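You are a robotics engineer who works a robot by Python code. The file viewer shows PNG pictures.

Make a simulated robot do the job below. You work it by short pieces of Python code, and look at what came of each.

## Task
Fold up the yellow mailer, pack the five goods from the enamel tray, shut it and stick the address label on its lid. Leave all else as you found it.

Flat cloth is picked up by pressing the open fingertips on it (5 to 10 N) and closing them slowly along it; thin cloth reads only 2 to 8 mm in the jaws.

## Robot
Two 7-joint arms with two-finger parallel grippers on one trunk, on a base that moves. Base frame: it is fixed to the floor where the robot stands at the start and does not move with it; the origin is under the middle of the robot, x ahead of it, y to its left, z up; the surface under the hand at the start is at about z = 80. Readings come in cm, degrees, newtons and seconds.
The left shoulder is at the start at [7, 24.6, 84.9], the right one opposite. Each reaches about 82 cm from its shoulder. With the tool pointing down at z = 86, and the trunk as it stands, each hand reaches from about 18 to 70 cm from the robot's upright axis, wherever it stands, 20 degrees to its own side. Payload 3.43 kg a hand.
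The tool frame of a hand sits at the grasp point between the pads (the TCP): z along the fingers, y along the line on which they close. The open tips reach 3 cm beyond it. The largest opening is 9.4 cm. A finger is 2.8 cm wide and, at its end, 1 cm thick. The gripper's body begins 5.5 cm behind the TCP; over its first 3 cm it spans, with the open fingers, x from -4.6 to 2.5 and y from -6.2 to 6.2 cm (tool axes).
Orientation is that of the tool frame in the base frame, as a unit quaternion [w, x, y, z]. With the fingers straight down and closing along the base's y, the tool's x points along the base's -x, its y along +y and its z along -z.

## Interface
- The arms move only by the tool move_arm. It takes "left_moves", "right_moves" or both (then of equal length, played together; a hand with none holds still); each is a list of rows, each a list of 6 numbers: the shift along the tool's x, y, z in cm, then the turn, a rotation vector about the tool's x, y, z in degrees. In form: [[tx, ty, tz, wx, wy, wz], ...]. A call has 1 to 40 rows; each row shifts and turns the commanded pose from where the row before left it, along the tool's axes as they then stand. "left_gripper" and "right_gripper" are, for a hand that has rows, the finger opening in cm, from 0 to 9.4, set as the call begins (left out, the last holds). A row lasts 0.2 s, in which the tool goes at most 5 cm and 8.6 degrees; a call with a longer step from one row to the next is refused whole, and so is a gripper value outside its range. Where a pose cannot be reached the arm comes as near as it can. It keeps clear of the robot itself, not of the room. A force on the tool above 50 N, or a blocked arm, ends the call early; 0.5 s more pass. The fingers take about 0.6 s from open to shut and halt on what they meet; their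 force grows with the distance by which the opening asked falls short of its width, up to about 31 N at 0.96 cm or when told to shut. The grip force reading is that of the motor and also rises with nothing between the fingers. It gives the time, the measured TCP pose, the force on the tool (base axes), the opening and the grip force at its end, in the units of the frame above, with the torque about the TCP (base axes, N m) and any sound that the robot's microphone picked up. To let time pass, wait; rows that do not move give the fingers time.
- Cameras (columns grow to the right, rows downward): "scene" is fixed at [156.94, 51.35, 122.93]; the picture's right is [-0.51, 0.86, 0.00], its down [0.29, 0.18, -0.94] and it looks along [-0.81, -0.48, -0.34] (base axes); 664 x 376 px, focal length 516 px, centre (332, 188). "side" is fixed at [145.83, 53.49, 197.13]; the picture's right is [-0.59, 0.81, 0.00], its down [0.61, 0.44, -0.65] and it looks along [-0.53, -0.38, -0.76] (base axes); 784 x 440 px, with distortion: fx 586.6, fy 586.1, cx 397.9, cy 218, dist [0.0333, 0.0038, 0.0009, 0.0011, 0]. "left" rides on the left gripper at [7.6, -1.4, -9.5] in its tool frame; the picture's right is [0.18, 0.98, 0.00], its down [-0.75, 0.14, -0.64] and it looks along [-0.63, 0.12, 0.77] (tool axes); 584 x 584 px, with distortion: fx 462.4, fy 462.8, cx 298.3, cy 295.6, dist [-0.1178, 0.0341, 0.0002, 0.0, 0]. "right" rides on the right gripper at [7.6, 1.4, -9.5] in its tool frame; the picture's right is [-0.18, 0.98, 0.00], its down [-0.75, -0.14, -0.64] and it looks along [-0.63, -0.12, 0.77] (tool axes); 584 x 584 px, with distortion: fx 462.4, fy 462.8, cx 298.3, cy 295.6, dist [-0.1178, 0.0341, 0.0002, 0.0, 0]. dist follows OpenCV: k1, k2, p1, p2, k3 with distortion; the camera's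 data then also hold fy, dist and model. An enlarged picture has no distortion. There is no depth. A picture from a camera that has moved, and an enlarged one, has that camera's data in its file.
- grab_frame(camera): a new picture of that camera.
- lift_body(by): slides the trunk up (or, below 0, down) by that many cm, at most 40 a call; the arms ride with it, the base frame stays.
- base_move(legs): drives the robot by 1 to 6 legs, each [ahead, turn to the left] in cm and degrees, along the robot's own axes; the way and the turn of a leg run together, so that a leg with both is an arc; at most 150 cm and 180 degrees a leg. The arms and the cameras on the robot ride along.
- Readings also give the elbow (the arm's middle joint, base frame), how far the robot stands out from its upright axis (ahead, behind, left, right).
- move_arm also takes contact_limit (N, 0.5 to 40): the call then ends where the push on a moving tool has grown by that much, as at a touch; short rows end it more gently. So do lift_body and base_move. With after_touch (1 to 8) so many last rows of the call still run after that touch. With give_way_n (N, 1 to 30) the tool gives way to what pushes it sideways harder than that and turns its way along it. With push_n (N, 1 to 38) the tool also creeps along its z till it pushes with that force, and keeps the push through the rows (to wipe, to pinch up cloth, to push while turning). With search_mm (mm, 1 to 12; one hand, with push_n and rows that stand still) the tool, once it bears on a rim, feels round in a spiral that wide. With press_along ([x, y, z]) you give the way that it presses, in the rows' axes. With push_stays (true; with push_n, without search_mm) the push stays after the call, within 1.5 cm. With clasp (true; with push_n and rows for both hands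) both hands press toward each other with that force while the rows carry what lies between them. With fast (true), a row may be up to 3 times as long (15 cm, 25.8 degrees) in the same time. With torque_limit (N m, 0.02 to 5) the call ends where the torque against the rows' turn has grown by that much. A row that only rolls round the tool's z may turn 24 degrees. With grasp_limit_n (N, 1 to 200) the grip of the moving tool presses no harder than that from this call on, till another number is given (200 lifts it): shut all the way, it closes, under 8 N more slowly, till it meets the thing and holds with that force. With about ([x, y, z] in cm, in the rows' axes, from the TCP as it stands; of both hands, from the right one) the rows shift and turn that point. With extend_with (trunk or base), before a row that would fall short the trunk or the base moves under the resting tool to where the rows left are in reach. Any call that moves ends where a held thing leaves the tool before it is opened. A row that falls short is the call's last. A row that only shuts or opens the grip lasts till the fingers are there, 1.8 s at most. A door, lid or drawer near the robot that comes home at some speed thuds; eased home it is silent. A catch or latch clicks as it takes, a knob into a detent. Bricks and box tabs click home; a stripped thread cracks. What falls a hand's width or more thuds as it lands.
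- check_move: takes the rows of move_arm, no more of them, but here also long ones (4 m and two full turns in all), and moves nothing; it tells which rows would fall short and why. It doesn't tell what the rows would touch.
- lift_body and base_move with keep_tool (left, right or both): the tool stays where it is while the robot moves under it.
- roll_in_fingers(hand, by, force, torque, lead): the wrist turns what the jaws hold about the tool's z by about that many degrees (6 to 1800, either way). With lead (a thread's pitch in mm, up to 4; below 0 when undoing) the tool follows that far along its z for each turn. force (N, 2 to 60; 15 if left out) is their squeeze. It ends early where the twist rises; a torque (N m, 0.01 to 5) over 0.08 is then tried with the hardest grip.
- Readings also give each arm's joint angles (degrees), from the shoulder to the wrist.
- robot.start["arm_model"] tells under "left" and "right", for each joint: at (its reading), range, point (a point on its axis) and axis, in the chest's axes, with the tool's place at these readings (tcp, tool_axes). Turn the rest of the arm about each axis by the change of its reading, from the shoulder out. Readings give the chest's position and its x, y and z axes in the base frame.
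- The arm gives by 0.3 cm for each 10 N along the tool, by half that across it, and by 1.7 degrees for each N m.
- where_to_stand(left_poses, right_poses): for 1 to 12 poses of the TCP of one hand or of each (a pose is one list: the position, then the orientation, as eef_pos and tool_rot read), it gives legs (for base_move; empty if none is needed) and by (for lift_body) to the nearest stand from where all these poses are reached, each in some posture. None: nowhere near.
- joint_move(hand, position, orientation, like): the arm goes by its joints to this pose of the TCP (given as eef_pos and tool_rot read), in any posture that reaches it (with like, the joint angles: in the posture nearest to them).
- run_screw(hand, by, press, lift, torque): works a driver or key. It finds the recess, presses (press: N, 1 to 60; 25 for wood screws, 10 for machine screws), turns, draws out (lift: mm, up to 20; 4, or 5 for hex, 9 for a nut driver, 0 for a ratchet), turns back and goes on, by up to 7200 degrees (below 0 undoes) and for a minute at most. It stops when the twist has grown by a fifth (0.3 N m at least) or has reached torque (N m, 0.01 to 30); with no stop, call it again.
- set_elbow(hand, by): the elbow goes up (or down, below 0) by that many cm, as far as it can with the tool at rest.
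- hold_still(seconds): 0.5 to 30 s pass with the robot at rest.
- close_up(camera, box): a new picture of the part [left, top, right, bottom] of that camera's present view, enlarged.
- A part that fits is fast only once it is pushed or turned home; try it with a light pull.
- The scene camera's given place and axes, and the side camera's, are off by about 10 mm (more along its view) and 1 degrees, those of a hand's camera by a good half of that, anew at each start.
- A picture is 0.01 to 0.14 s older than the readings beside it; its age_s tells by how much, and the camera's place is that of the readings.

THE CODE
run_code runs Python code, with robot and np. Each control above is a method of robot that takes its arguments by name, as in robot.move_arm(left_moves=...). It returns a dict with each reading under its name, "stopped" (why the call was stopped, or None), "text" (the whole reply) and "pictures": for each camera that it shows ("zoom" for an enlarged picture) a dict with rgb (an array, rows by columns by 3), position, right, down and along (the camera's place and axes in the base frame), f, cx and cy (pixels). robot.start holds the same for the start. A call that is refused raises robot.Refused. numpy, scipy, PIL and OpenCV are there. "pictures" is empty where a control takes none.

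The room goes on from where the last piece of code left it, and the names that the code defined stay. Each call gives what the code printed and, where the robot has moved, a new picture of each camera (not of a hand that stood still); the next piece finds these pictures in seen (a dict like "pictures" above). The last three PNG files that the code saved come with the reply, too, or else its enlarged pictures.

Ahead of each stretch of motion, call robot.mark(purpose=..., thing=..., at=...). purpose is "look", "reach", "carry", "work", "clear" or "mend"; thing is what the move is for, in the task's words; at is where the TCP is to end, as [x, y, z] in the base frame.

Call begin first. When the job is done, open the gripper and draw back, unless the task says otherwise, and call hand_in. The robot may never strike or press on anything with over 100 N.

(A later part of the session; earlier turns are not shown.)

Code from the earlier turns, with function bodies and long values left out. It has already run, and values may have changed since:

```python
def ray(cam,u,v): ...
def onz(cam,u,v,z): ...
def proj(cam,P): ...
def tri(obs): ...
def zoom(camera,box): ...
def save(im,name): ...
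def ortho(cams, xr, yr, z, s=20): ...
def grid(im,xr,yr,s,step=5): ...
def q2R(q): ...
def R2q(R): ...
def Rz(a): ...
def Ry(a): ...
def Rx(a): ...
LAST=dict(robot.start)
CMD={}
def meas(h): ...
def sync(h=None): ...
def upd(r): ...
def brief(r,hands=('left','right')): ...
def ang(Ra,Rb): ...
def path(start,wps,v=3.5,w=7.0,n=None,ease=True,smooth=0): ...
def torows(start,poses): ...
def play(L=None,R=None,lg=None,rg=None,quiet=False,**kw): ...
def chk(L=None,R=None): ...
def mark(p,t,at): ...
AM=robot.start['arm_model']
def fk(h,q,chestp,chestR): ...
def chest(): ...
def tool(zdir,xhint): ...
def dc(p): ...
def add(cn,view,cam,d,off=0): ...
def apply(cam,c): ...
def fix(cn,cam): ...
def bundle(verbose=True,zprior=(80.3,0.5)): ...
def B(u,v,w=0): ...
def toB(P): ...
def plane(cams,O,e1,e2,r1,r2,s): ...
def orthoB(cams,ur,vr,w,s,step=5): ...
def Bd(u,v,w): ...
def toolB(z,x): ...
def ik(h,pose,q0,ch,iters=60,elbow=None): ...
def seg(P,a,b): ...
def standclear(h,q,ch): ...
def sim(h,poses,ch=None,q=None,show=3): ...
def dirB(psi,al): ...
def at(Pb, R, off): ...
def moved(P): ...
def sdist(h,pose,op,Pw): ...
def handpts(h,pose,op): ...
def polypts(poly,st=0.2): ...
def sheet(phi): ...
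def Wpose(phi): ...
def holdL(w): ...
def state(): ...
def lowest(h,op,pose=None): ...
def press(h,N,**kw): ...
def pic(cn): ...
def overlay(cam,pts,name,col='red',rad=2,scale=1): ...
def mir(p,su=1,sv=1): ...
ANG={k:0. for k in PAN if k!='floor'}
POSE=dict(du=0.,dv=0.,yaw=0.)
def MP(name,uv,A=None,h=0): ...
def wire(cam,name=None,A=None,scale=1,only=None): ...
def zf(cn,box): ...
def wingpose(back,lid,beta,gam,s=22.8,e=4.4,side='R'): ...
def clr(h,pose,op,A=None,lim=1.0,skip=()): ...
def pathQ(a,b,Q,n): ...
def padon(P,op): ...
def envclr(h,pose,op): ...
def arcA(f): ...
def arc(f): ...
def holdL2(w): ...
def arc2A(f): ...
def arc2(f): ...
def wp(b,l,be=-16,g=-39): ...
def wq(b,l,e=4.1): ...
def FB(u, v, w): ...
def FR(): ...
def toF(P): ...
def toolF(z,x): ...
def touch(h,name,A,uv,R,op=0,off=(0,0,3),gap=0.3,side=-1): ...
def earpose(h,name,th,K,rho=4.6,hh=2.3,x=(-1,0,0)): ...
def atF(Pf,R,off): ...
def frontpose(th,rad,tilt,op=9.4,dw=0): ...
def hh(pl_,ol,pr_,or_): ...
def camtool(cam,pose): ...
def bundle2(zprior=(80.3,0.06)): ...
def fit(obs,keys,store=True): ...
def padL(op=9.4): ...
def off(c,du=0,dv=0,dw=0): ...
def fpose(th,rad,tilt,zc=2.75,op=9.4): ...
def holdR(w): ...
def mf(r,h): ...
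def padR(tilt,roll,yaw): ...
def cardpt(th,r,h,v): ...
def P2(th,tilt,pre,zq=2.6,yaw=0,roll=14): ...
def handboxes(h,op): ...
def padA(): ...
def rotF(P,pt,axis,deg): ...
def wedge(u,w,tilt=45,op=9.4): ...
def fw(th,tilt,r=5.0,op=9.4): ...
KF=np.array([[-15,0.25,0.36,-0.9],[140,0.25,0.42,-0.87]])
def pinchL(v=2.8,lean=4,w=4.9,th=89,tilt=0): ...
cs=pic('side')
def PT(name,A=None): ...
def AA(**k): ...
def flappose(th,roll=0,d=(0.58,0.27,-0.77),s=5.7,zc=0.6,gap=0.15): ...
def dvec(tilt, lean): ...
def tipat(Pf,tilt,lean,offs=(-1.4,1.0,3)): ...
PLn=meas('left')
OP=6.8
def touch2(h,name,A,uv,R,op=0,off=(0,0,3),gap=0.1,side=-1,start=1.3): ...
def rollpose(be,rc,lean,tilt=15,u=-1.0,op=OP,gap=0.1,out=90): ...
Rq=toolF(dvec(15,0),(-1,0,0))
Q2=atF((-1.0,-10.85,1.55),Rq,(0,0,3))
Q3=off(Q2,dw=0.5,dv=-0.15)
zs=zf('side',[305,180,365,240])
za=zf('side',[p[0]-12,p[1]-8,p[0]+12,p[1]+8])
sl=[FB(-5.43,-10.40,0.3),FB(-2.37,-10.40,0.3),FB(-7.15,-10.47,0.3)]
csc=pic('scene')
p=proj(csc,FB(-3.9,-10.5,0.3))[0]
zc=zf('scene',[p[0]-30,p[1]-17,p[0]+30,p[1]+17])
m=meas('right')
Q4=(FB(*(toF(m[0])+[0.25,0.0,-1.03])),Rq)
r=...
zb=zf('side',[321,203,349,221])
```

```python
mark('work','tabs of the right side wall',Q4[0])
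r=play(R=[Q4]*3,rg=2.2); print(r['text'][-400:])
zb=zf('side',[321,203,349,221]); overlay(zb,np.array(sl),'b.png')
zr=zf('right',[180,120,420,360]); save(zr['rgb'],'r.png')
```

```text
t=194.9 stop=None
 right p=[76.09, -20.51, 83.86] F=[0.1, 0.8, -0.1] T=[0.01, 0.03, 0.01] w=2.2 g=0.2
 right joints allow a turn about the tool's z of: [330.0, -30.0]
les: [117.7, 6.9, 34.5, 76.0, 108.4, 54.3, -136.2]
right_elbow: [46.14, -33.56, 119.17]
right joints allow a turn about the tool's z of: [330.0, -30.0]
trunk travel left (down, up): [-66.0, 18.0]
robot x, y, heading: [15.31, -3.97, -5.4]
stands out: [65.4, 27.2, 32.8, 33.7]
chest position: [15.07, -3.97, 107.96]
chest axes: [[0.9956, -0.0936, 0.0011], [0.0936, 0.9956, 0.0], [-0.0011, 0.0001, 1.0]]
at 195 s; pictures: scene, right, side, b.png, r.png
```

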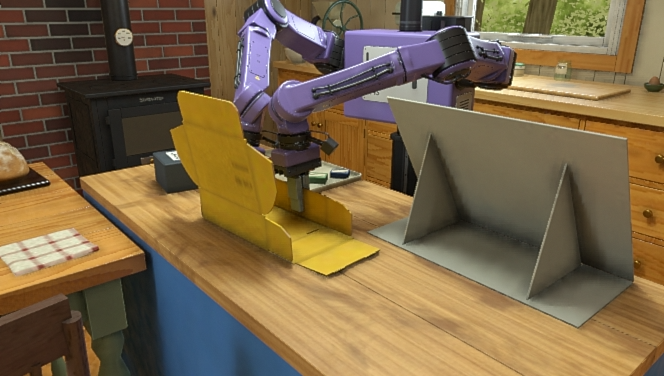

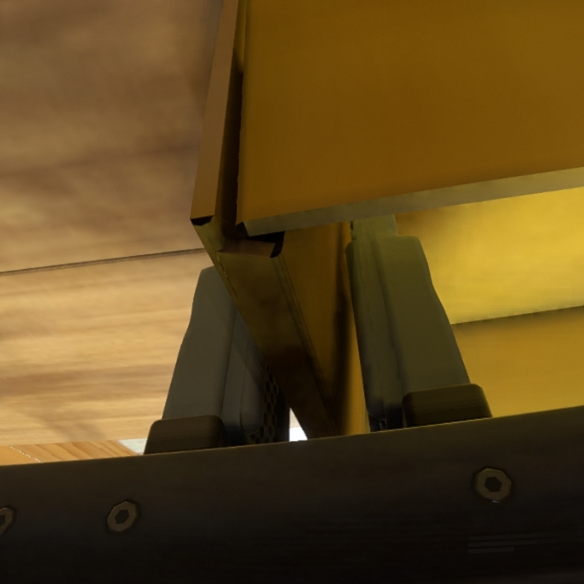

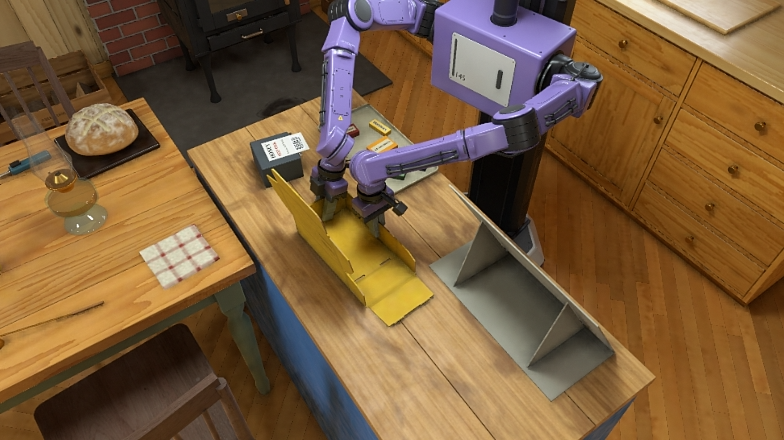

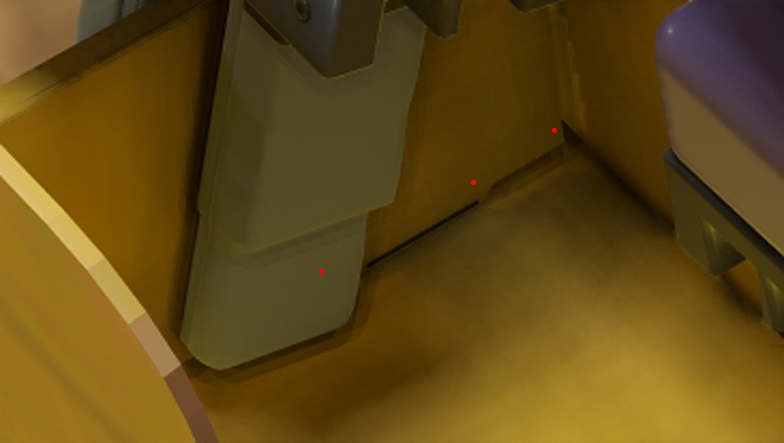

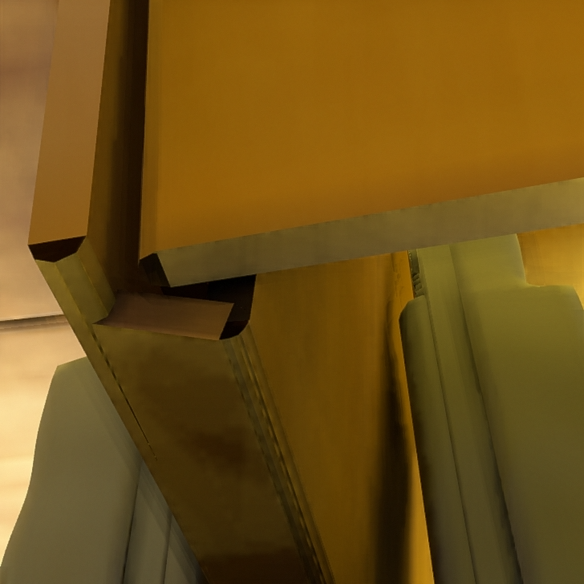

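```python
cr=pic('right');m=meas('right')
for px in [(310,437),(100,458),(540,414),(185,418),(445,388)]:
    o,d=ray(cr,*px);o=(o-m[0])@m[1];d=d@m[1]
    print(px,[np.round(o+d*(z-o[2])/d[2],2) for z in(-5.5,-4.8)])
zr=zf('right',[150,150,350,350])
for sp,inn in [(72,103),(80,95)]:
    wire(zr,'r%d.png'%sp,A=AA(outR=89,spR=sp,inR=inn),only=['spR','outR','front'])
A_=AA(outR=90,spR=73,inR=107)
for tau in(30,33,36):
    Rt=toolF(dvec(tau,0),(-1,0,0));Q=atF((-4.0,-10.92,7.75),Rt,(2.5,0,-5.5))
    print(tau,toF(Q[0]),lowest('right',1.3,Q),clr('right',Q,1.3,A_,lim=1.5),hh(PLn,0.7,Q,1.3),envclr('right',Q,1.3))
    sim('right',path(CMD['right'],[Q],w=3),show=3)
```

```text
(310, 437) [array([ 2.58,  0.37, -5.5 ]), array([ 1.51,  0.2 , -4.8 ])]
(100, 458) [array([ 2.52, -2.42, -5.5 ]), array([ 1.43, -3.23, -4.8 ])]
(540, 414) [array([ 2.49,  3.07, -5.5 ]), array([ 1.39,  3.5 , -4.8 ])]
(185, 418) [array([ 3.21, -0.97, -5.5 ]), array([ 2.27, -1.45, -4.8 ])]
(445, 388) [array([ 3.22,  1.94, -5.5 ]), array([ 2.29,  2.12, -4.8 ])]
30 [  0.92 -10.92   4.24] [ -2.06 -12.51   0.94] {'floor': ('fp0', 0.8), 'efR': ('fm1', 0.21), 'ebR': ('fm1', 0.33), 'outR': ('fm2', 0.32), 'spR': ('fm2', 0.32), 'inR': ('fp2', 0.36)} ('body', 2.4) tab 1.0(fp0) disp 9.9(body)
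2 [ 120.    5.   31.   79.  103.   46. -126.] err 0.00 stand 25.9 elb [-33. -27.  40.] wr [-11. -10.  22.] d 52.0
5 [ 122.    2.   27.   82.   97.   39. -112.] err 0.00 stand 25.8 elb [-33. -26.  41.] wr [-12. -10.  21.] d 51.2
33 [  1.09 -10.92   4.5 ] [ -1.71 -12.54   1.22] {'floor': ('fp0', 1.07), 'efR': ('fm1', 0.21), 'ebR': ('fm1', 0.33), 'outR': ('fm2', 0.32), 'spR': ('fm2', 0.32), 'inR': ('fp2', 0.36)} ('body', 2.4) tab 1.3(fp0) disp 9.9(body)
2 [ 120.    5.   32.   79.  104.   47. -127.] err 0.00 stand 25.9 elb [-33. -27.  40.] wr [-10. -10.  22.] d 52.1
5 [ 122.    2.   28.   82.   98.   39. -114.] err 0.00 stand 25.7 elb [-33. -26.  41.] wr [-12. -10.  21.] d 51.1
7 [ 123.   -0.   25.   83.   93.   36. -106.] err 0.02 stand 25.7 elb [-34. -25.  42.] wr [-12. -10.  20.] d 50.6
36 [  1.26 -10.92   4.77] [ -1.38 -12.58   1.52] {'floor': ('fp0', 1.37), 'efR': ('fm1', 0.21), 'ebR': ('fm1', 0.33), 'outR': ('fm2', 0.32), 'spR': ('fm2', 0.32), 'inR': ('fp2', 0.36)} ('body', 2.4) tab 1.6(fp0) disp 9.9(body)
2 [ 120.    5.   31.   80.  103.   46. -125.] err 0.00 stand 25.8 elb [-33. -27.  40.] wr [-11. -10.  22.] d 51.8
5 [ 123.    1.   26.   83.   95.   37. -108.] err 0.00 stand 25.6 elb [-33. -25.  42.] wr [-12. -10.  21.] d 50.6
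7 [125.  -2.  23.  85.  89.  33. -98.] err 0.00 stand 25.6 elb [-34. -24.  42.] wr [-13. -10.  20.] d 50.1
at 195 s; pictures: r72.png, r80.png
```

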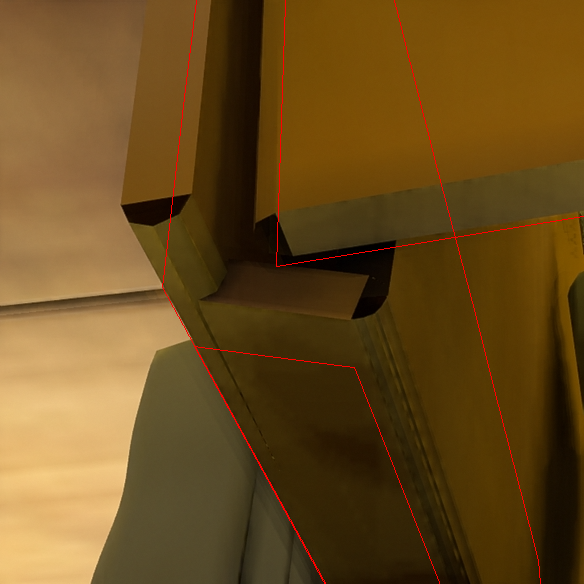

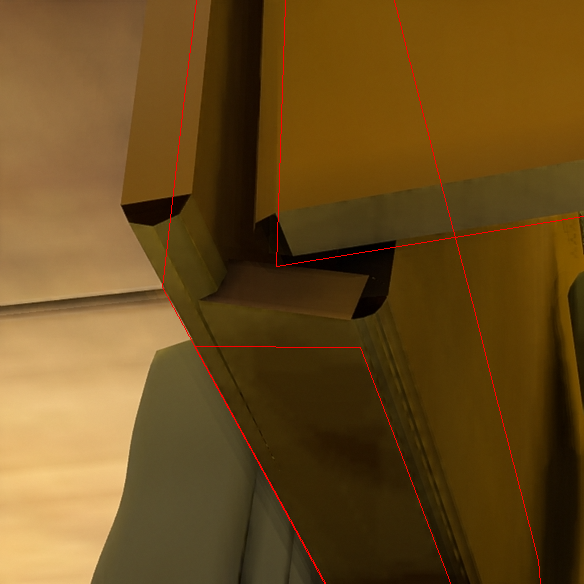

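```python
Rt=toolF(dvec(34,0),(-1,0,0));Q5=atF((-3.6,-10.92,7.65),Rt,(2.5,0,-5.5))
Rr=path(CMD['right'],[Q5],w=5)
print([round(lowest('right',2.2,P)[2],2) for P in Rr],[round(toF(P[0]+P[1]@np.array([2.5,0,-5.5]))[2],2) for P in Rr])
mark('work','tabs of the right side wall',off(Q5,dw=-0.5)[0])
r=play(R=Rr); print(mf(r,'right'))
r=play(R=[Q5]*3,rg=0,grasp_limit_n=9); print(mf(r,'right'))
zb=zf('side',[321,203,349,221]); overlay(zb,np.array(sl),'a.png')
if r['right_gripper_width']<1.42:
    Q6=off(Q5,dw=-1.6)
    r=play(R=path(Q5,[Q6],n=6,ease=False)+[Q6]*2); print(mf(r,'left'),mf(r,'right'))
zb=zf('side',[321,203,349,221]); overlay(zb,np.array(sl),'b.png')
zr=zf('right',[150,200,400,450]); save(zr['rgb'],'r.png')
```

```text
[np.float64(0.63), np.float64(0.77), np.float64(0.93), np.float64(1.12), np.float64(1.22)] [np.float64(8.41), np.float64(8.23), np.float64(8.02), np.float64(7.78), np.float64(7.65)]
t=196.6 stop=None
 right p=[79.13, -21.13, 84.47] F=[-0.3, 0.3, 0.0] T=[0.05, -0.03, 0.03] w=2.2 g=0.0
 right joints allow a turn about the tool's z of: [290.0, -60.0]
[-0.37  0.21  0.  ]
t=198.4 stop=None
 right p=[79.07, -21.32, 84.46] F=[-1.1, -3.0, -0.2] T=[0.1, 0.0, 0.0] w=1.38 g=7.1
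 right joints allow a turn about the tool's z of: [290.0, -60.0]
[-0.41 -2.02  0.08]
  ! right off by [ 0.03 -0.17  0.94] 0.6 deg
t=200.1 stop=None
 right p=[79.12, -21.3, 83.83] F=[2.4, -3.6, 20.5] T=[0.1, 0.79, -0.06] w=1.39 g=7.3
 right joints allow a turn about the tool's z of: [290.0, -70.0] | heard: click, click
[4.7  1.21 8.82] [ 2.87 -2.93 20.86]
at 200 s; pictures: scene, right, side, a.png, b.png, r.png
```

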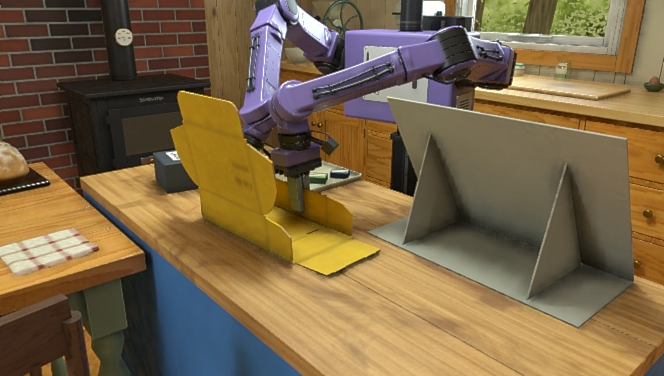

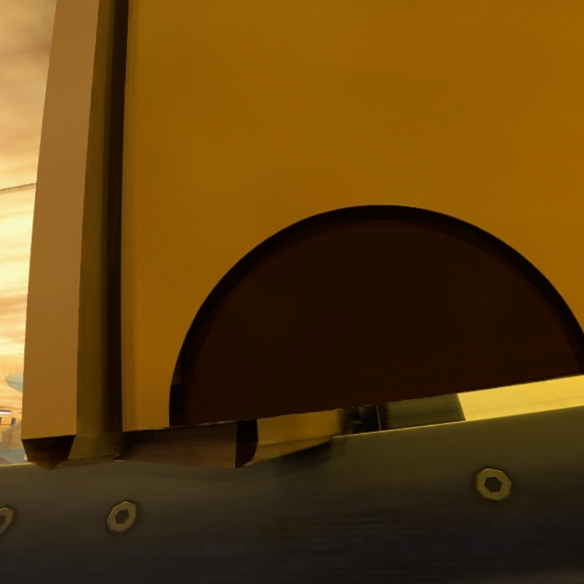

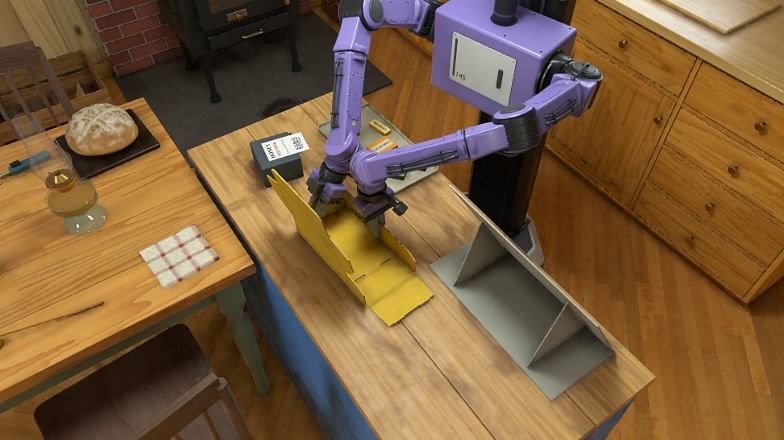

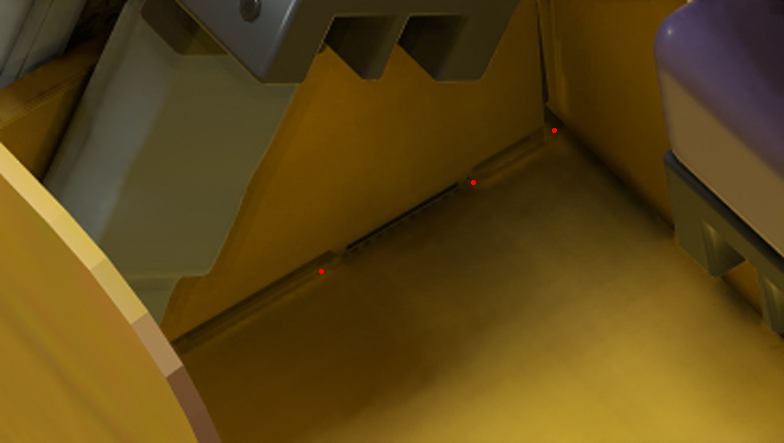

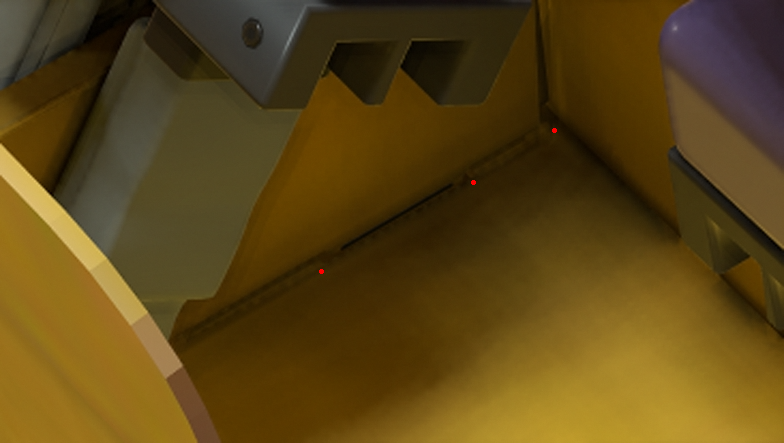

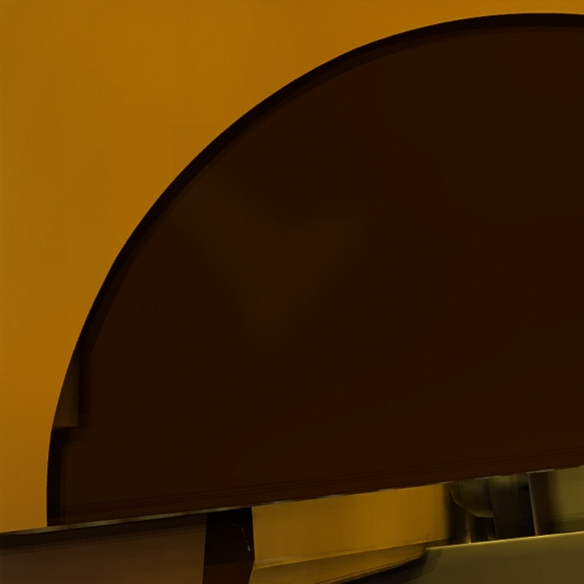

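```python
Q7=off(Q6,dw=-0.45)
mark('work','tabs of the right side wall',off(Q5,dw=-0.6)[0])
r=play(R=path(Q6,[Q7],n=2,ease=False)+[Q7]*1); print(mf(r,'right'),toF(meas('right')[0]+meas('right')[1]@np.array([2.5,0,-5.5])))
Q8=off(Q5,dw=-0.4,dv=-0.05)
r=play(R=path(Q7,[Q8],n=3,ease=False),rg=2.6,grasp_limit_n=200); print(mf(r,'right'))
zb=zf('side',[321,203,349,221]); overlay(zb,np.array(sl),'b.png')
```

```text
! right off by [-0.11 -0.14  1.26] 1.2 deg
t=200.8 stop=None
 right p=[78.98, -21.27, 83.7] F=[2.4, -5.5, 26.7] T=[0.11, 1.11, -0.06] w=1.44 g=7.9
 right joints allow a turn about the tool's z of: [270.0, -70.0]
[ 3.71 -4.71 26.7 ] [ -3.62 -11.06   6.95]
t=202.0 stop=None
 right p=[79.02, -21.31, 84.09] F=[-0.3, 0.5, -0.3] T=[0.0, 0.02, -0.02] w=2.6 g=0.1
 right joints allow a turn about the tool's z of: [290.0, -70.0]
[-0.42  0.41 -0.3 ]
at 202 s; pictures: scene, right, side, b.png
```

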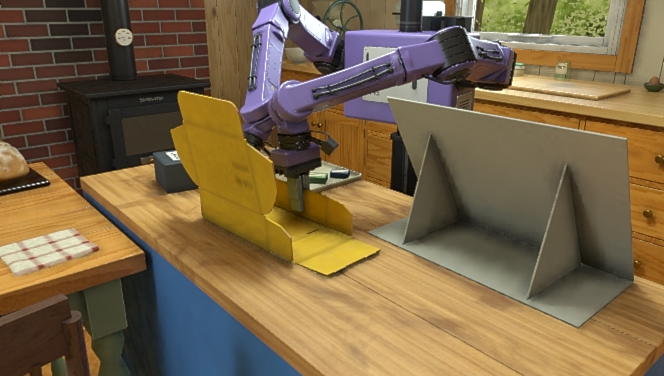

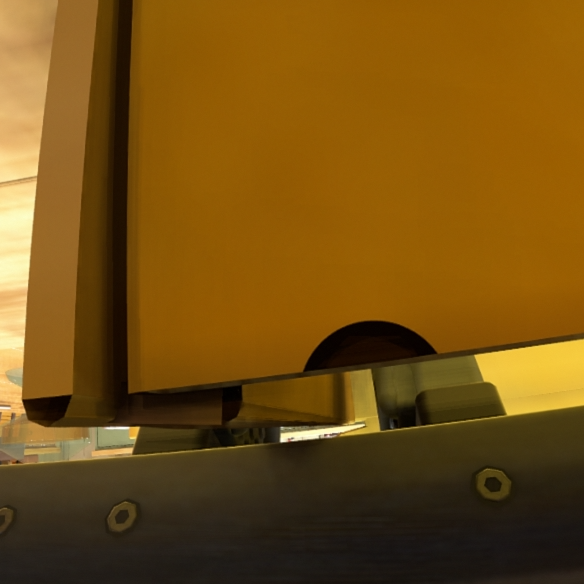

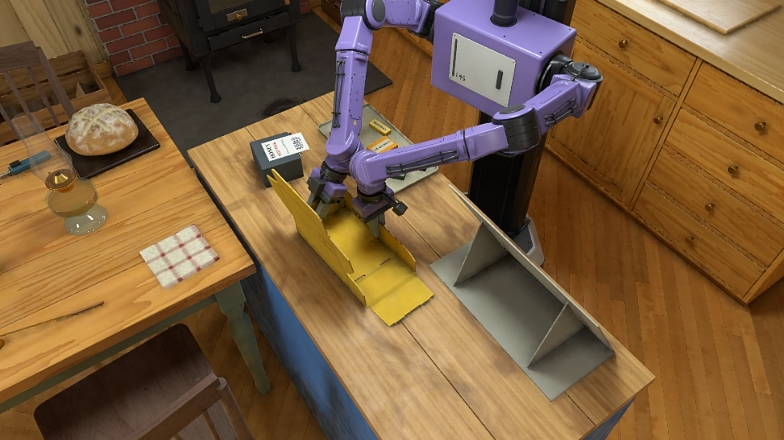

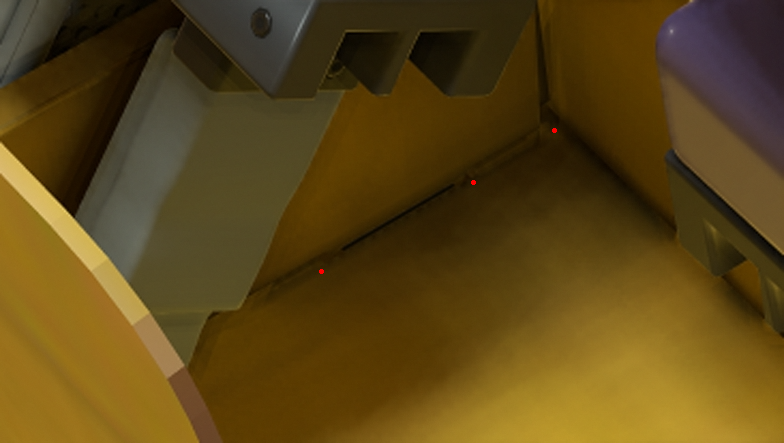

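```python
ANG.update(outR=90,spR=88,inR=92,efR=90,ebR=90,spL=3,inL=3)
za=zf('side',[255,155,445,335]); wire(za,'a.png',scale=2,only=['floor','back','lid','tuck','wingL','wingR','ebL','efL','front','outL','inL'])
zb=zf('scene',[160,80,400,290]); wire(zb,'b.png',scale=2,only=['floor','back','lid','tuck','wingL','wingR','ebL','efL','front','outL','inL'])
```

```text
at 202 s; pictures: a.png, b.png
```

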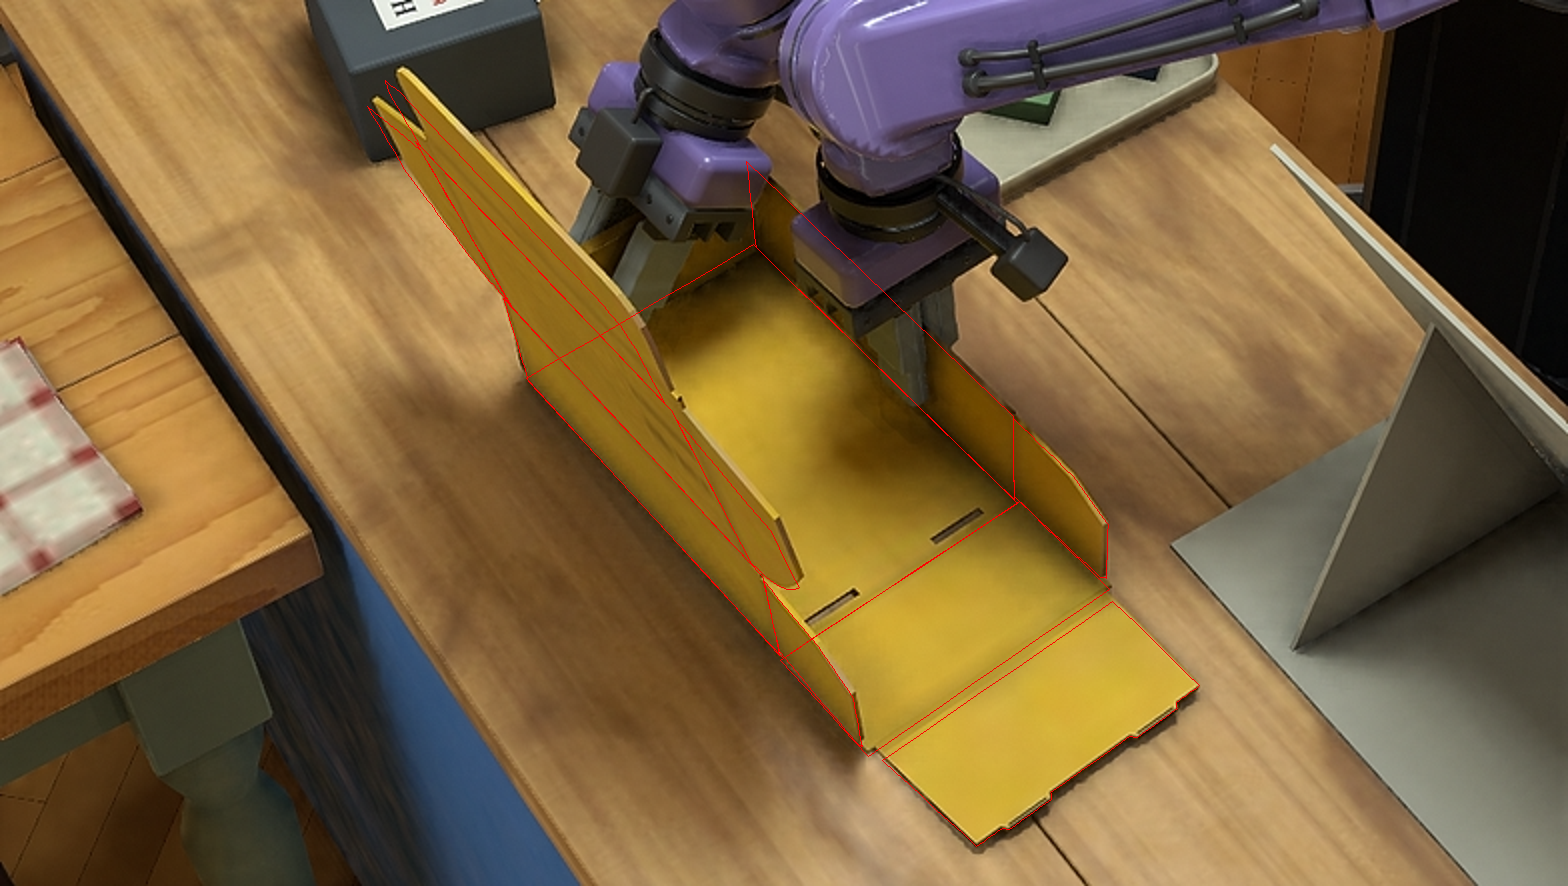

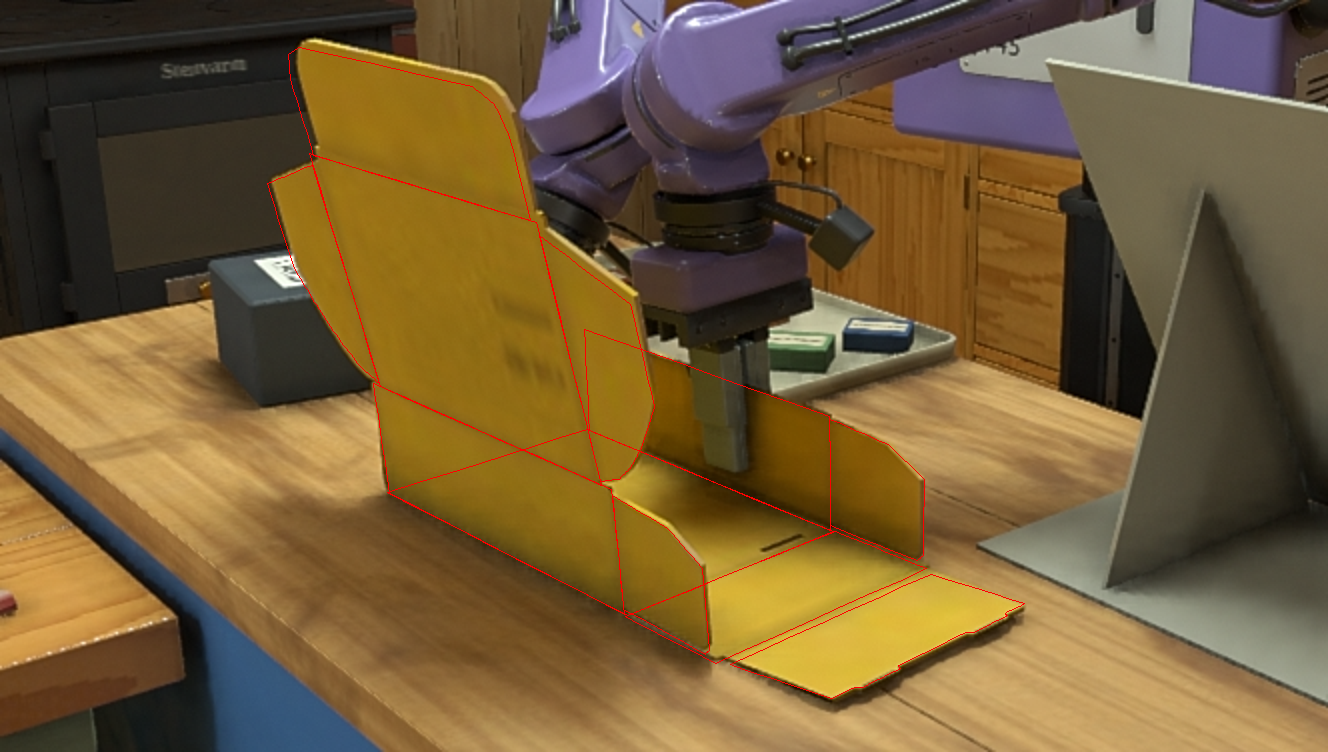

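```python
ANG.update(back=87,lid=-8.0,tuck=2)
POSE0=dict(POSE)
def T2B(u,v): a=np.radians(-11.4);return (u*np.cos(a)-v*np.sin(a),u*np.sin(a)+v*np.cos(a))
LAB=np.array([[64.8,-35.2,87.6],[61.2,-41.8,87.6],[71.0,-47.2,87.6],[74.8,-40.6,87.6]])
LABP=np.array([LAB[0]+(LAB[1]-LAB[0])*a+(LAB[3]-LAB[0])*b for a in np.linspace(0,1,12) for b in np.linspace(0,1,16)])
def labclr(h,P,op): s=sdist(h,P,op,LABP);n=min(s,key=s.get);return n,round(s[n],1)
KH=np.array([[-5,0.50,-0.12,-0.86],[30,0.48,-0.2,-0.85],[60,0.42,-0.3,-0.86],[90,0.36,-0.33,-0.87],[135,0.32,-0.30,-0.90]])
def hook(th,rho=4.7,hh_=4.9,gap=0.25):
    d=[np.interp(th,KH[:,0],KH[:,i]) for i in(1,2,3)]
    return touch2('left','ebL',AA(ebL=th),(7.3+hh_,11+rho),toolF(d,(-1,0,0)),0,off=(0,0,1.6),gap=gap,start=4)
def flapL(th,dw=0,d=(0.58,-0.27,-0.77),s=5.7,zc=0.6,gap=0.1,roll=0):
    return touch2('left','outL',AA(outL=th,dw=dw,roll=-roll,piv=-11.4),(-7.45,11.25+s),toolF(d,(-1,0,0)),0,off=(-1.4,-1.0,zc),gap=gap,start=2)
def rollL(be,rc,lean,tilt=15,u=-1.0,op=OP,gap=0.1,out=90):
    return touch2('left','inL',AA(outL=out,spL=be/2,inL=be/2),(u,18.85+rc),toolF(dvec(tilt,-lean),(-1,0,0)),op,off=(0,-op/2-0.5,3),gap=gap)
KFL=KF*np.array([1,1,-1,1])
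for th in(-2,15,30,45,60,90,110,133):
    P=hook(th);print(th,toF(P[0]),clr('left',P,0,AA(ebL=th),lim=1.5))
for tu,tv in[(-5,-11),(-8,-11)]:
    u,v=T2B(tu,tv);POSE.update(du=u,dv=v,yaw=POSE0['yaw']);print('=====',tu,tv,round(u,1),round(v,1))
    H0=atF((-0.5,-10.92,2.9),toolF(dvec(20,0),(-1,0,0)),(0,0,3))
    print(envclr('right',H0,1.3),labclr('right',H0,1.3));sim('right',path(CMD['right'],[H0]),show=9)
    seqs=[off(hook(-2),dw=4,du=-1),hook(-2),hook(45),hook(90),hook(133),off(earpose('left','efL',0,KFL,hh=2.4),dw=7),earpose('left','efL',0,KFL,hh=2.4),earpose('left','efL',70,KFL,hh=2.4),earpose('left','efL',133,KFL,hh=2.4),off(flapL(0,dw=4.8),du=-2.9),flapL(89),rollL(50,4.6,12,tilt=25),rollL(90,4.8,4,tilt=30),rollL(141,5.5,0,tilt=32)]
    q=LAST['left_joint angles'];P=CMD['left']
    for Q in seqs:
        q=sim('left',path(P,[Q]),q=q,show=99);P=Q
POSE.update(POSE0)
print(AM['left']['range'],AM['right']['range'])
```

```text
-2 [ 9.79 15.8   6.26] {'lid': ('body', 0.32), 'ebL': ('fm2', 0.25), 'wingL': ('motor', -1.08)}
15 [ 8.42 16.57  6.33] {'ebL': ('fm1', 0.26), 'wingL': ('motor', -0.45)}
30 [ 6.89 16.81  6.4 ] {'ebL': ('fm1', 0.25), 'wingL': ('motor', 0.62)}
45 [ 5.31 16.52  6.49] {'ebL': ('fm1', 0.25)}
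60 [ 3.94 15.77  6.57] {'ebL': ('fm1', 0.25)}
90 [ 2.29 13.31  6.68] {'ebL': ('fm0', 0.26)}
110 [ 1.94 11.71  6.72] {'ebL': ('fm0', 0.25)}
133 [2.08 9.92 6.74] {'ebL': ('fm0', 0.26)}
===== -5 -11 -7.1 -9.8
tab 2.5(fp0) disp 3.0(fm2) ('body', 2.7)
4 [ 135.   19.   23.  103.  101.   40. -124.] err 0.00 stand 34.3 elb [-37. -35.  45.] wr [-16. -20.  24.] d 43.8
15 [ 62.  -0. 146.  58.  -2.  98. 171.] err 1.01 stand 1.3 elb [-35.  21.  16.] wr [-6.  8. 26.] d 57.6
1 [ 60.  -2. 146.  52.  -0.  90. 171.] err 1.57 stand 1.4 elb [-35.  20.  16.] wr [-5.  8. 22.] d 58.8
1 [ 53.   6. 146.  69.   5.  98. 171.] err 2.31 stand -0.8 elb [-37.  24.  12.] wr [-8. 11. 22.] d 54.9
1 [ 51.   5. 146.  73.   6. 106. 171.] err 2.59 stand 0.7 elb [-38.  24.  11.] wr [-10.   9.  22.] d 53.7
0 [ 52.  -1. 146.  69.  -0. 109. 171.] err 1.98 stand 3.2 elb [-37.  21.  12.] wr [-10.   5.  23.] d 54.8
5 [ 44.  20. 146. 104.   8. 131. 171.] err 3.50 stand -0.0 elb [-41.  31.  10.] wr [-19.  13.  28.] d 43.3
1 [ 35.  20. 146. 103.   8. 121. 171.] err 4.03 stand -1.9 elb [-44.  31.   6.] wr [-20.  13.  21.] d 43.6
1 [ 43.  13. 146.  88.  11. 115. 171.] err 2.57 stand -0.9 elb [-41.  28.   9.] wr [-14.  12.  21.] d 49.2
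1 [ 43.   6. 146.  84.   6. 114. 171.] err 3.24 stand 2.1 elb [-40.  24.   8.] wr [-14.   8.  21.] d 50.6
4 [ 12.  17. 146. 123.  -6. 103. 171.] err 12.03 stand 5.9 elb [-54.  29.   1.] wr [-31.  10.  16.] d 35.2
1 [ 18.   6. 146. 115. -16. 107. 171.] err 8.25 stand 7.5 elb [-50.  24.   1.] wr [-27.   6.  18.] d 38.8
3 [ 51.   6. 146.  90. -10. 125. 171.] err 0.77 stand 3.8 elb [-38.  24.  11.] wr [-15.   7.  30.] d 48.6
1 [ 46.   1. 143.  92. -24. 123. 171.] err 0.02 stand 6.0 elb [-39.  22.   9.] wr [-18.   3.  27.] d 47.9
1 [ 39.  -0. 143.  92. -30. 116. 171.] err 0.02 stand 6.7 elb [-42.  21.   7.] wr [-19.   2.  22.] d 47.8
===== -8 -11 -10.0 -9.2
tab 2.5(fp0) disp 4.1(fm2) ('body', 3.8)
5 [ 138.   18.   22.  109.   99.   37. -117.] err 0.00 stand 33.3 elb [-38. -34.  47.] wr [-19. -19.  24.] d 41.0
15 [ 56.   3. 146.  70.  -5. 104. 171.] err 1.03 stand 1.0 elb [-36.  23.  14.] wr [-9.  8. 26.] d 54.6
1 [ 54.   2. 146.  65.  -4.  97. 171.] err 1.71 stand 1.0 elb [-37.  22.  13.] wr [-8.  8. 22.] d 55.8
1 [ 47.   9. 146.  79.   3. 103. 171.] err 3.00 stand -0.4 elb [-39.  26.  10.] wr [-11.  11.  22.] d 51.9
1 [ 45.   7. 146.  83.   3. 111. 171.] err 3.27 stand 1.2 elb [-40.  25.   9.] wr [-13.   9.  22.] d 50.7
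0 [ 47.   2. 146.  80.  -4. 115. 171.] err 2.18 stand 3.5 elb [-39.  22.  10.] wr [-13.   5.  23.] d 51.8
5 [ 40.  23. 146. 111.   7. 134. 171.] err 4.80 stand 2.2 elb [-43.  32.   9.] wr [-22.  13.  27.] d 40.3
1 [ 30.  22. 146. 111.   7. 123. 171.] err 5.34 stand -0.2 elb [-46.  32.   5.] wr [-23.  13.  20.] d 40.6
1 [ 38.  16. 146.  96.   9. 118. 171.] err 3.67 stand -1.3 elb [-43.  29.   7.] wr [-17.  12.  21.] d 46.2
1 [ 38.   8. 146.  92.   3. 118. 171.] err 3.92 stand 3.0 elb [-42.  25.   7.] wr [-17.   8.  21.] d 47.5
4 [  6.  19. 146. 130.  -7. 105. 171.] err 13.24 stand 8.1 elb [-57.  30.   0.] wr [-34.  10.  16.] d 32.0
1 [ 14.   8. 146. 122. -18. 109. 171.] err 8.23 stand 8.7 elb [-53.  24.   0.] wr [-30.   7.  19.] d 35.9
3 [ 47.   8. 146.  98. -12. 129. 171.] err 0.62 stand 4.5 elb [-39.  25.  10.] wr [-18.   8.  30.] d 45.6
1 [ 43.   5. 142. 100. -26. 128. 171.] err 0.02 stand 6.3 elb [-40.  23.   8.] wr [-21.   3.  27.] d 44.9
1 [ 36.   3. 141. 100. -32. 121. 171.] err 0.02 stand 7.0 elb [-43.  23.   6.] wr [-21.   3.  22.] d 45.0
[[-66.0, 170.0], [-23.0, 147.0], [-147.0, 147.0], [2.0, 144.0], [-164.0, 164.0], [-164.0, 164.0], [-172.0, 172.0]] [[-66.0, 170.0], [-23.0, 147.0], [-147.0, 147.0], [2.0, 144.0], [-164.0, 164.0], [-164.0, 164.0], [-172.0, 172.0]]
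at 202 s; pictures: none, as the robot has not moved
```

```python
def raise_elbow(h,q,pose,dz,ch=None):
    ch=ch or chest();z0=fk(h,q,*ch)[2][3][2];q=np.array(q,float)
    for i in range(400):
        p,R,pts,ax=fk(h,q,*ch)
        if (pts[3][2]-z0-dz)*np.sign(dz)>=0:break
        J=np.vstack([np.cross(ax,p-pts).T,20*ax.T]);n=np.linalg.svd(J)[2][-1]
        Je=np.cross(ax,pts[3]-pts).T;Je[:,3:]=0;g=(Je@n)[2]
        if abs(g)<0.3:break
        q=q+np.sign(g*dz)*n*1.0;q,_,_=ik(h,pose,q,ch)
    return q
KH=np.array([[-5,0.60,-0.2,-0.78],[30,0.54,-0.24,-0.81],[60,0.45,-0.3,-0.84],[90,0.38,-0.33,-0.87],[135,0.34,-0.30,-0.89]])
for th in(-2,8,15,30,45):
    P=hook(th,rho=5.0);print(th,toF(P[0]),clr('left',P,0,AA(ebL=th),lim=2.0))
for dz in(5,8):
  q1=raise_elbow('left',LAST['left_joint angles'],meas('left'),dz);print('ELB',dz,np.round(q1),toB(fk('left',q1,*chest())[2][3]))
  for tu,tv in[(-5,-11)]:
    u,v=T2B(tu,tv);POSE.update(du=u,dv=v,yaw=POSE0['yaw']);print('=====',tu,tv,round(u,1),round(v,1))
    seqs=[off(hook(-2),dw=4,du=-1),hook(-2),hook(45),hook(90),hook(133),off(earpose('left','efL',0,KFL,hh=2.4),dw=7),earpose('left','efL',0,KFL,hh=2.4),earpose('left','efL',70,KFL,hh=2.4),earpose('left','efL',133,KFL,hh=2.4),off(flapL(0,dw=4.8),du=-2.9),flapL(89),rollL(50,4.6,12,tilt=25),rollL(90,4.8,4,tilt=30),rollL(141,5.5,0,tilt=32)]
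    q=q1;P=CMD['left']
    for Q in seqs:
        q=sim('left',path(P,[Q]),q=q,show=99);P=Q
    POSE.update(POSE0)
```

```text
-2 [ 9.95 16.21  6.12] {'lid': ('body', 1.5), 'ebL': ('fm2', 0.26), 'wingL': ('motor', -0.45)}
8 [ 9.03 16.73  6.18] {'ebL': ('fm2', 0.25), 'wingL': ('motor', 0.11)}
15 [ 8.38 17.    6.22] {'ebL': ('fm2', 0.25), 'wingL': ('motor', 0.52)}
30 [ 6.63 17.12  6.34] {'ebL': ('fm1', 0.25), 'wingL': ('motor', 1.56)}
45 [ 5.03 16.76  6.46] {'ebL': ('fm1', 0.25)}
ELB 5 [116.  -7.  32.  62. 126.  75.  97.] [-34.76  18.2   38.08]
===== -5 -11 -7.1 -9.8
15 [121.  -6.  18.  65. 163.  23. 171.] err 6.68 stand 3.0 elb [-36.  19.  40.] wr [-7. 10. 25.] d 56.0
1 [114.  -7.  18.  59. 163.  22. 171.] err 6.44 stand 1.9 elb [-34.  19.  37.] wr [-6. 10. 21.] d 57.3
1 [120.   1.  22.  72. 163.  24. 171.] err 5.03 stand 0.2 elb [-35.  22.  40.] wr [-9. 12. 22.] d 54.1
1 [122.   0.  25.  74. 163.  31. 171.] err 4.55 stand 2.1 elb [-36.  22.  41.] wr [-10.  10.  23.] d 53.4
0 [122.  -7.  24.  70. 163.  36. 171.] err 5.61 stand 5.7 elb [-36.  19.  41.] wr [-10.   6.  24.] d 54.5
5 [143.  13.  23. 104. 163.  34. 171.] err 3.57 stand -0.1 elb [-43.  28.  49.] wr [-19.  15.  29.] d 43.4
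1 [134.  12.  23. 103. 163.  25. 171.] err 3.98 stand -3.6 elb [-40.  28.  46.] wr [-19.  15.  22.] d 43.8
1 [125.   9.  27.  88. 163.  32. 171.] err 2.72 stand -1.1 elb [-37.  26.  42.] wr [-14.  14.  22.] d 49.2
1 [123.   4.  29.  83. 163.  32. 171.] err 4.31 stand 2.3 elb [-36.  24.  41.] wr [-13.  10.  22.] d 50.7
4 [138.  10.  19. 122. 163. -19. 171.] err 11.84 stand 1.7 elb [-41.  27.  47.] wr [-28.  15.  18.] d 35.8
1 [138.   1.  22. 115. 163. -15. 171.] err 14.51 stand 2.6 elb [-40.  22.  47.] wr [-25.  11.  19.] d 38.8
3 [141.  -7.  21.  89. 163.  30. 171.] err 7.83 stand 4.7 elb [-41.  18.  48.] wr [-15.   8.  30.] d 48.8
1 [143. -22.  17.  90. 163.  22. 171.] err 12.26 stand 9.2 elb [-43.  11.  47.] wr [-17.   3.  27.] d 48.3
1 [140. -22.  12.  92. 163.  14. 171.] err 13.45 stand 6.1 elb [-42.  11.  46.] wr [-17.   5.  24.] d 47.8
ELB 8 [121. -19.  13.  62. 155.  70.  86.] [-36.53  13.    39.45]
===== -5 -11 -7.1 -9.8
15 [121.  -6.  18.  65. 163.  23. 171.] err 6.68 stand 3.0 elb [-36.  19.  40.] wr [-7. 10. 25.] d 56.0
1 [114.  -7.  18.  59. 163.  22. 171.] err 6.44 stand 1.9 elb [-34.  19.  37.] wr [-6. 10. 21.] d 57.3
1 [120.   1.  22.  72. 163.  24. 171.] err 5.03 stand 0.2 elb [-35.  22.  40.] wr [-9. 12. 22.] d 54.1
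1 [122.   0.  25.  74. 163.  31. 171.] err 4.55 stand 2.1 elb [-36.  22.  41.] wr [-10.  10.  23.] d 53.4
0 [122.  -7.  24.  70. 163.  36. 171.] err 5.61 stand 5.7 elb [-36.  19.  41.] wr [-10.   6.  24.] d 54.5
5 [143.  13.  23. 104. 163.  34. 171.] err 3.57 stand -0.1 elb [-43.  28.  49.] wr [-19.  15.  29.] d 43.4
1 [134.  12.  23. 103. 163.  25. 171.] err 3.98 stand -3.6 elb [-40.  28.  46.] wr [-19.  15.  22.] d 43.8
1 [125.   9.  27.  88. 163.  32. 171.] err 2.72 stand -1.1 elb [-37.  26.  42.] wr [-14.  14.  22.] d 49.2
1 [123.   4.  29.  83. 163.  32. 171.] err 4.31 stand 2.3 elb [-36.  24.  41.] wr [-13.  10.  22.] d 50.7
4 [138.  10.  19. 122. 163. -19. 171.] err 11.84 stand 1.7 elb [-41.  27.  47.] wr [-28.  15.  18.] d 35.8
1 [138.   1.  22. 115. 163. -15. 171.] err 14.51 stand 2.6 elb [-40.  22.  47.] wr [-25.  11.  19.] d 38.8
3 [141.  -7.  21.  89. 163.  30. 171.] err 7.83 stand 4.7 elb [-41.  18.  48.] wr [-15.   8.  30.] d 48.8
1 [143. -22.  17.  90. 163.  22. 171.] err 12.26 stand 9.2 elb [-43.  11.  47.] wr [-17.   3.  27.] d 48.3
1 [140. -22.  12.  92. 163.  14. 171.] err 13.45 stand 6.1 elb [-42.  11.  46.] wr [-17.   5.  24.] d 47.8
at 202 s; pictures: none, as the robot has not moved
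```

```python
I3=(np.zeros(3),np.eye(3))
for h,q in[('right',(128,23,40,88,114,51,-140)),('left',(128,23,40,88,114,51,140)),('left',(128,23,40,88,114,51,-140))]:
    p,R,pts,ax=fk(h,q,*I3);print(h,q,p,'x',R[:,0],'z',R[:,2],'elb',pts[3])
rng=np.random.default_rng(0)
def families(h,P,n=60,ch=None,minz=34):
    ch=ch or chest();out=[];R_=np.array(AM[h]['range'])
    for i in range(n):
        q0=np.array([rng.uniform(100,145),rng.uniform(-10,35),rng.uniform(0,60),rng.uniform(60,110),rng.uniform(-160,160),rng.uniform(-90,90),rng.uniform(-170,170)])
        q,e,pts=ik(h,P,q0,ch,iters=80)
        if e<0.05 and toB(pts[3])[2]>minz: out.append((np.round(q),standclear(h,q,ch),np.round(toB(pts[3]))))
    out.sort(key=lambda a:(np.sign(a[0][5]),a[0][2]))
    return out
u,v=T2B(-5,-11);POSE.update(du=u,dv=v)
for nm,P in[('hook',hook(-2)),('front',earpose('left','efL',0,KFL,hh=2.4)),('wait',off(flapL(0,dw=4.8),du=-2.9)),('roll',rollL(141,5.5,0,tilt=32))]:
    print(nm);o=families('left',P,40)
    for a in o[::max(1,len(o)//8)]:print('  ',a)
POSE.update(POSE0)
```

```text
right (128, 23, 40, 88, 114, 51, -140) [ 60.89 -12.24 -15.28] x [-0.94  0.23 -0.25] z [ 0.29  0.2  -0.93] elb [ 29.98 -34.19  15.08]
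left (128, 23, 40, 88, 114, 51, 140) [ 60.88  12.24 -15.28] x [-0.33  0.9  -0.3 ] z [ 0.29 -0.2  -0.93] elb [29.97 34.19 15.09]
left (128, 23, 40, 88, 114, 51, -140) [ 60.88  12.23 -15.28] x [-0.94 -0.23 -0.25] z [ 0.29 -0.2  -0.93] elb [29.97 34.19 15.09]
hook
   (array([116., -22.,  -7.,  59.,  61., -28., -19.]), np.float64(4.3), array([-36.,  13.,  37.]))
   (array([116., -20.,  -3.,  59.,  54., -26., -16.]), np.float64(4.0), array([-35.,  13.,  37.]))
   (array([116., -13.,   7.,  59.,  29., -22.,  -4.]), np.float64(3.0), array([-35.,  16.,  37.]))
   (array([115.,  -9.,  13.,  59.,  14., -21.,   5.]), np.float64(2.4), array([-35.,  18.,  37.]))
   (array([113.,  -2.,  25.,  59., -17., -22.,  25.]), np.float64(1.2), array([-34.,  21.,  36.]))
   (array([111.,   0.,  29.,  59., -28., -24.,  32.]), np.float64(0.8), array([-34.,  22.,  36.]))
   (array([107.,   6.,  41.,  59., -49., -29.,  45.]), np.float64(-0.2), array([-34.,  24.,  34.]))
   (array([ 116.,  -22.,   -7.,   59., -133.,   28.,  147.]), np.float64(4.3), array([-36.,  13.,  37.]))
   (array([ 116.,  -15.,    4.,   59., -155.,   23.,  160.]), np.float64(3.3), array([-35.,  15.,  37.]))
front
   (array([140., -22.,  -1., 103.,  82., -46., -37.]), np.float64(0.5), array([-42.,  12.,  47.]))
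   (array([139.,  -8.,   8., 103.,  59., -33., -29.]), np.float64(0.5), array([-41.,  18.,  48.]))
   (array([139.,  -4.,  11., 103.,  48., -30., -24.]), np.float64(0.5), array([-40.,  20.,  48.]))
   (array([136.,   5.,  18., 103.,  23., -25.,  -7.]), np.float64(0.4), array([-40.,  25.,  47.]))
   (array([131.,  18.,  28., 103., -18., -26.,  25.]), np.float64(0.1), array([-39.,  30.,  44.]))
   (array([122.,  29.,  41., 103., -45., -35.,  48.]), np.float64(-0.2), array([-39.,  35.,  40.]))
   (array([110.,  38.,  57., 103., -61., -48.,  61.]), np.float64(-0.4), array([-39.,  39.,  35.]))
   (array([ 140.,  -17.,    2.,  103., -126.,   41.,  123.]), np.float64(-0.3), array([-41.,  14.,  47.]))
   (array([ 138.,   -1.,   13.,  103., -153.,   28.,  146.]), np.float64(-1.6), array([-40.,  22.,  47.]))
   (array([ 117.,   34.,   48.,  103.,  105.,   41., -146.]), np.float64(-3.6), array([-39.,  37.,  38.]))
wait
   (array([ 144.,  -18.,    6.,  121.,  141.,  -32., -104.]), np.float64(2.2), array([-43.,  13.,  48.]))
   (array([ 126.,   32.,   34.,  121., -129.,  -28.,  123.]), np.float64(2.9), array([-41.,  37.,  41.]))
   (array([144., -21.,   5., 121., -57.,  34.,  63.]), np.float64(2.9), array([-43.,  12.,  48.]))
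   (array([141.,  -2.,  13., 121., -36.,  21.,  34.]), np.float64(2.9), array([-41.,  21.,  49.]))
   (array([138.,  10.,  19., 121.,  -7.,  17.,  -2.]), np.float64(2.9), array([-41.,  27.,  47.]))
   (array([136.,  15.,  21., 121.,   7.,  18., -22.]), np.float64(2.9), array([-41.,  29.,  46.]))
   (array([132.,  23.,  27., 121.,  26.,  21., -49.]), np.float64(2.9), array([-40.,  33.,  44.]))
   (array([126.,  32.,  34., 121.,  37.,  28., -71.]), np.float64(2.9), array([-41.,  37.,  41.]))
   (array([119.,  39.,  42., 121.,  40.,  35., -85.]), np.float64(2.9), array([-41.,  40.,  37.]))
roll
   (array([137., -20.,  19.,  92., -37., -16.,  60.]), np.float64(12.8), array([-41.,  12.,  45.]))
   (array([130.,  -6.,  31.,  92., -68., -30.,  85.]), np.float64(11.2), array([-38.,  18.,  44.]))
   (array([115.,  11.,  51.,  92., -85., -53.,  92.]), np.float64(7.9), array([-35.,  26.,  38.]))
   (array([108.,  16.,  60.,  92., -89., -61.,  93.]), np.float64(6.8), array([-35.,  28.,  35.]))
   (array([ 131.,   -8.,   29.,   92.,  100.,   28., -111.]), np.float64(11.4), array([-38.,  17.,  45.]))
   (array([ 125.,    1.,   38.,   92.,   84.,   38., -111.]), np.float64(10.0), array([-37.,  22.,  43.]))
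   (array([ 122.,    4.,   42.,   92.,   78.,   43., -112.]), np.float64(9.3), array([-36.,  23.,  41.]))
   (array([ 121.,    5.,   43.,   92.,   76.,   45., -112.]), np.float64(9.1), array([-36.,  24.,  41.]))
   (array([ 107.,   16.,   61.,   92.,   56.,   63., -121.]), np.float64(6.6), array([-34.,  29.,  35.]))
at 202 s; pictures: none, as the robot has not moved
```

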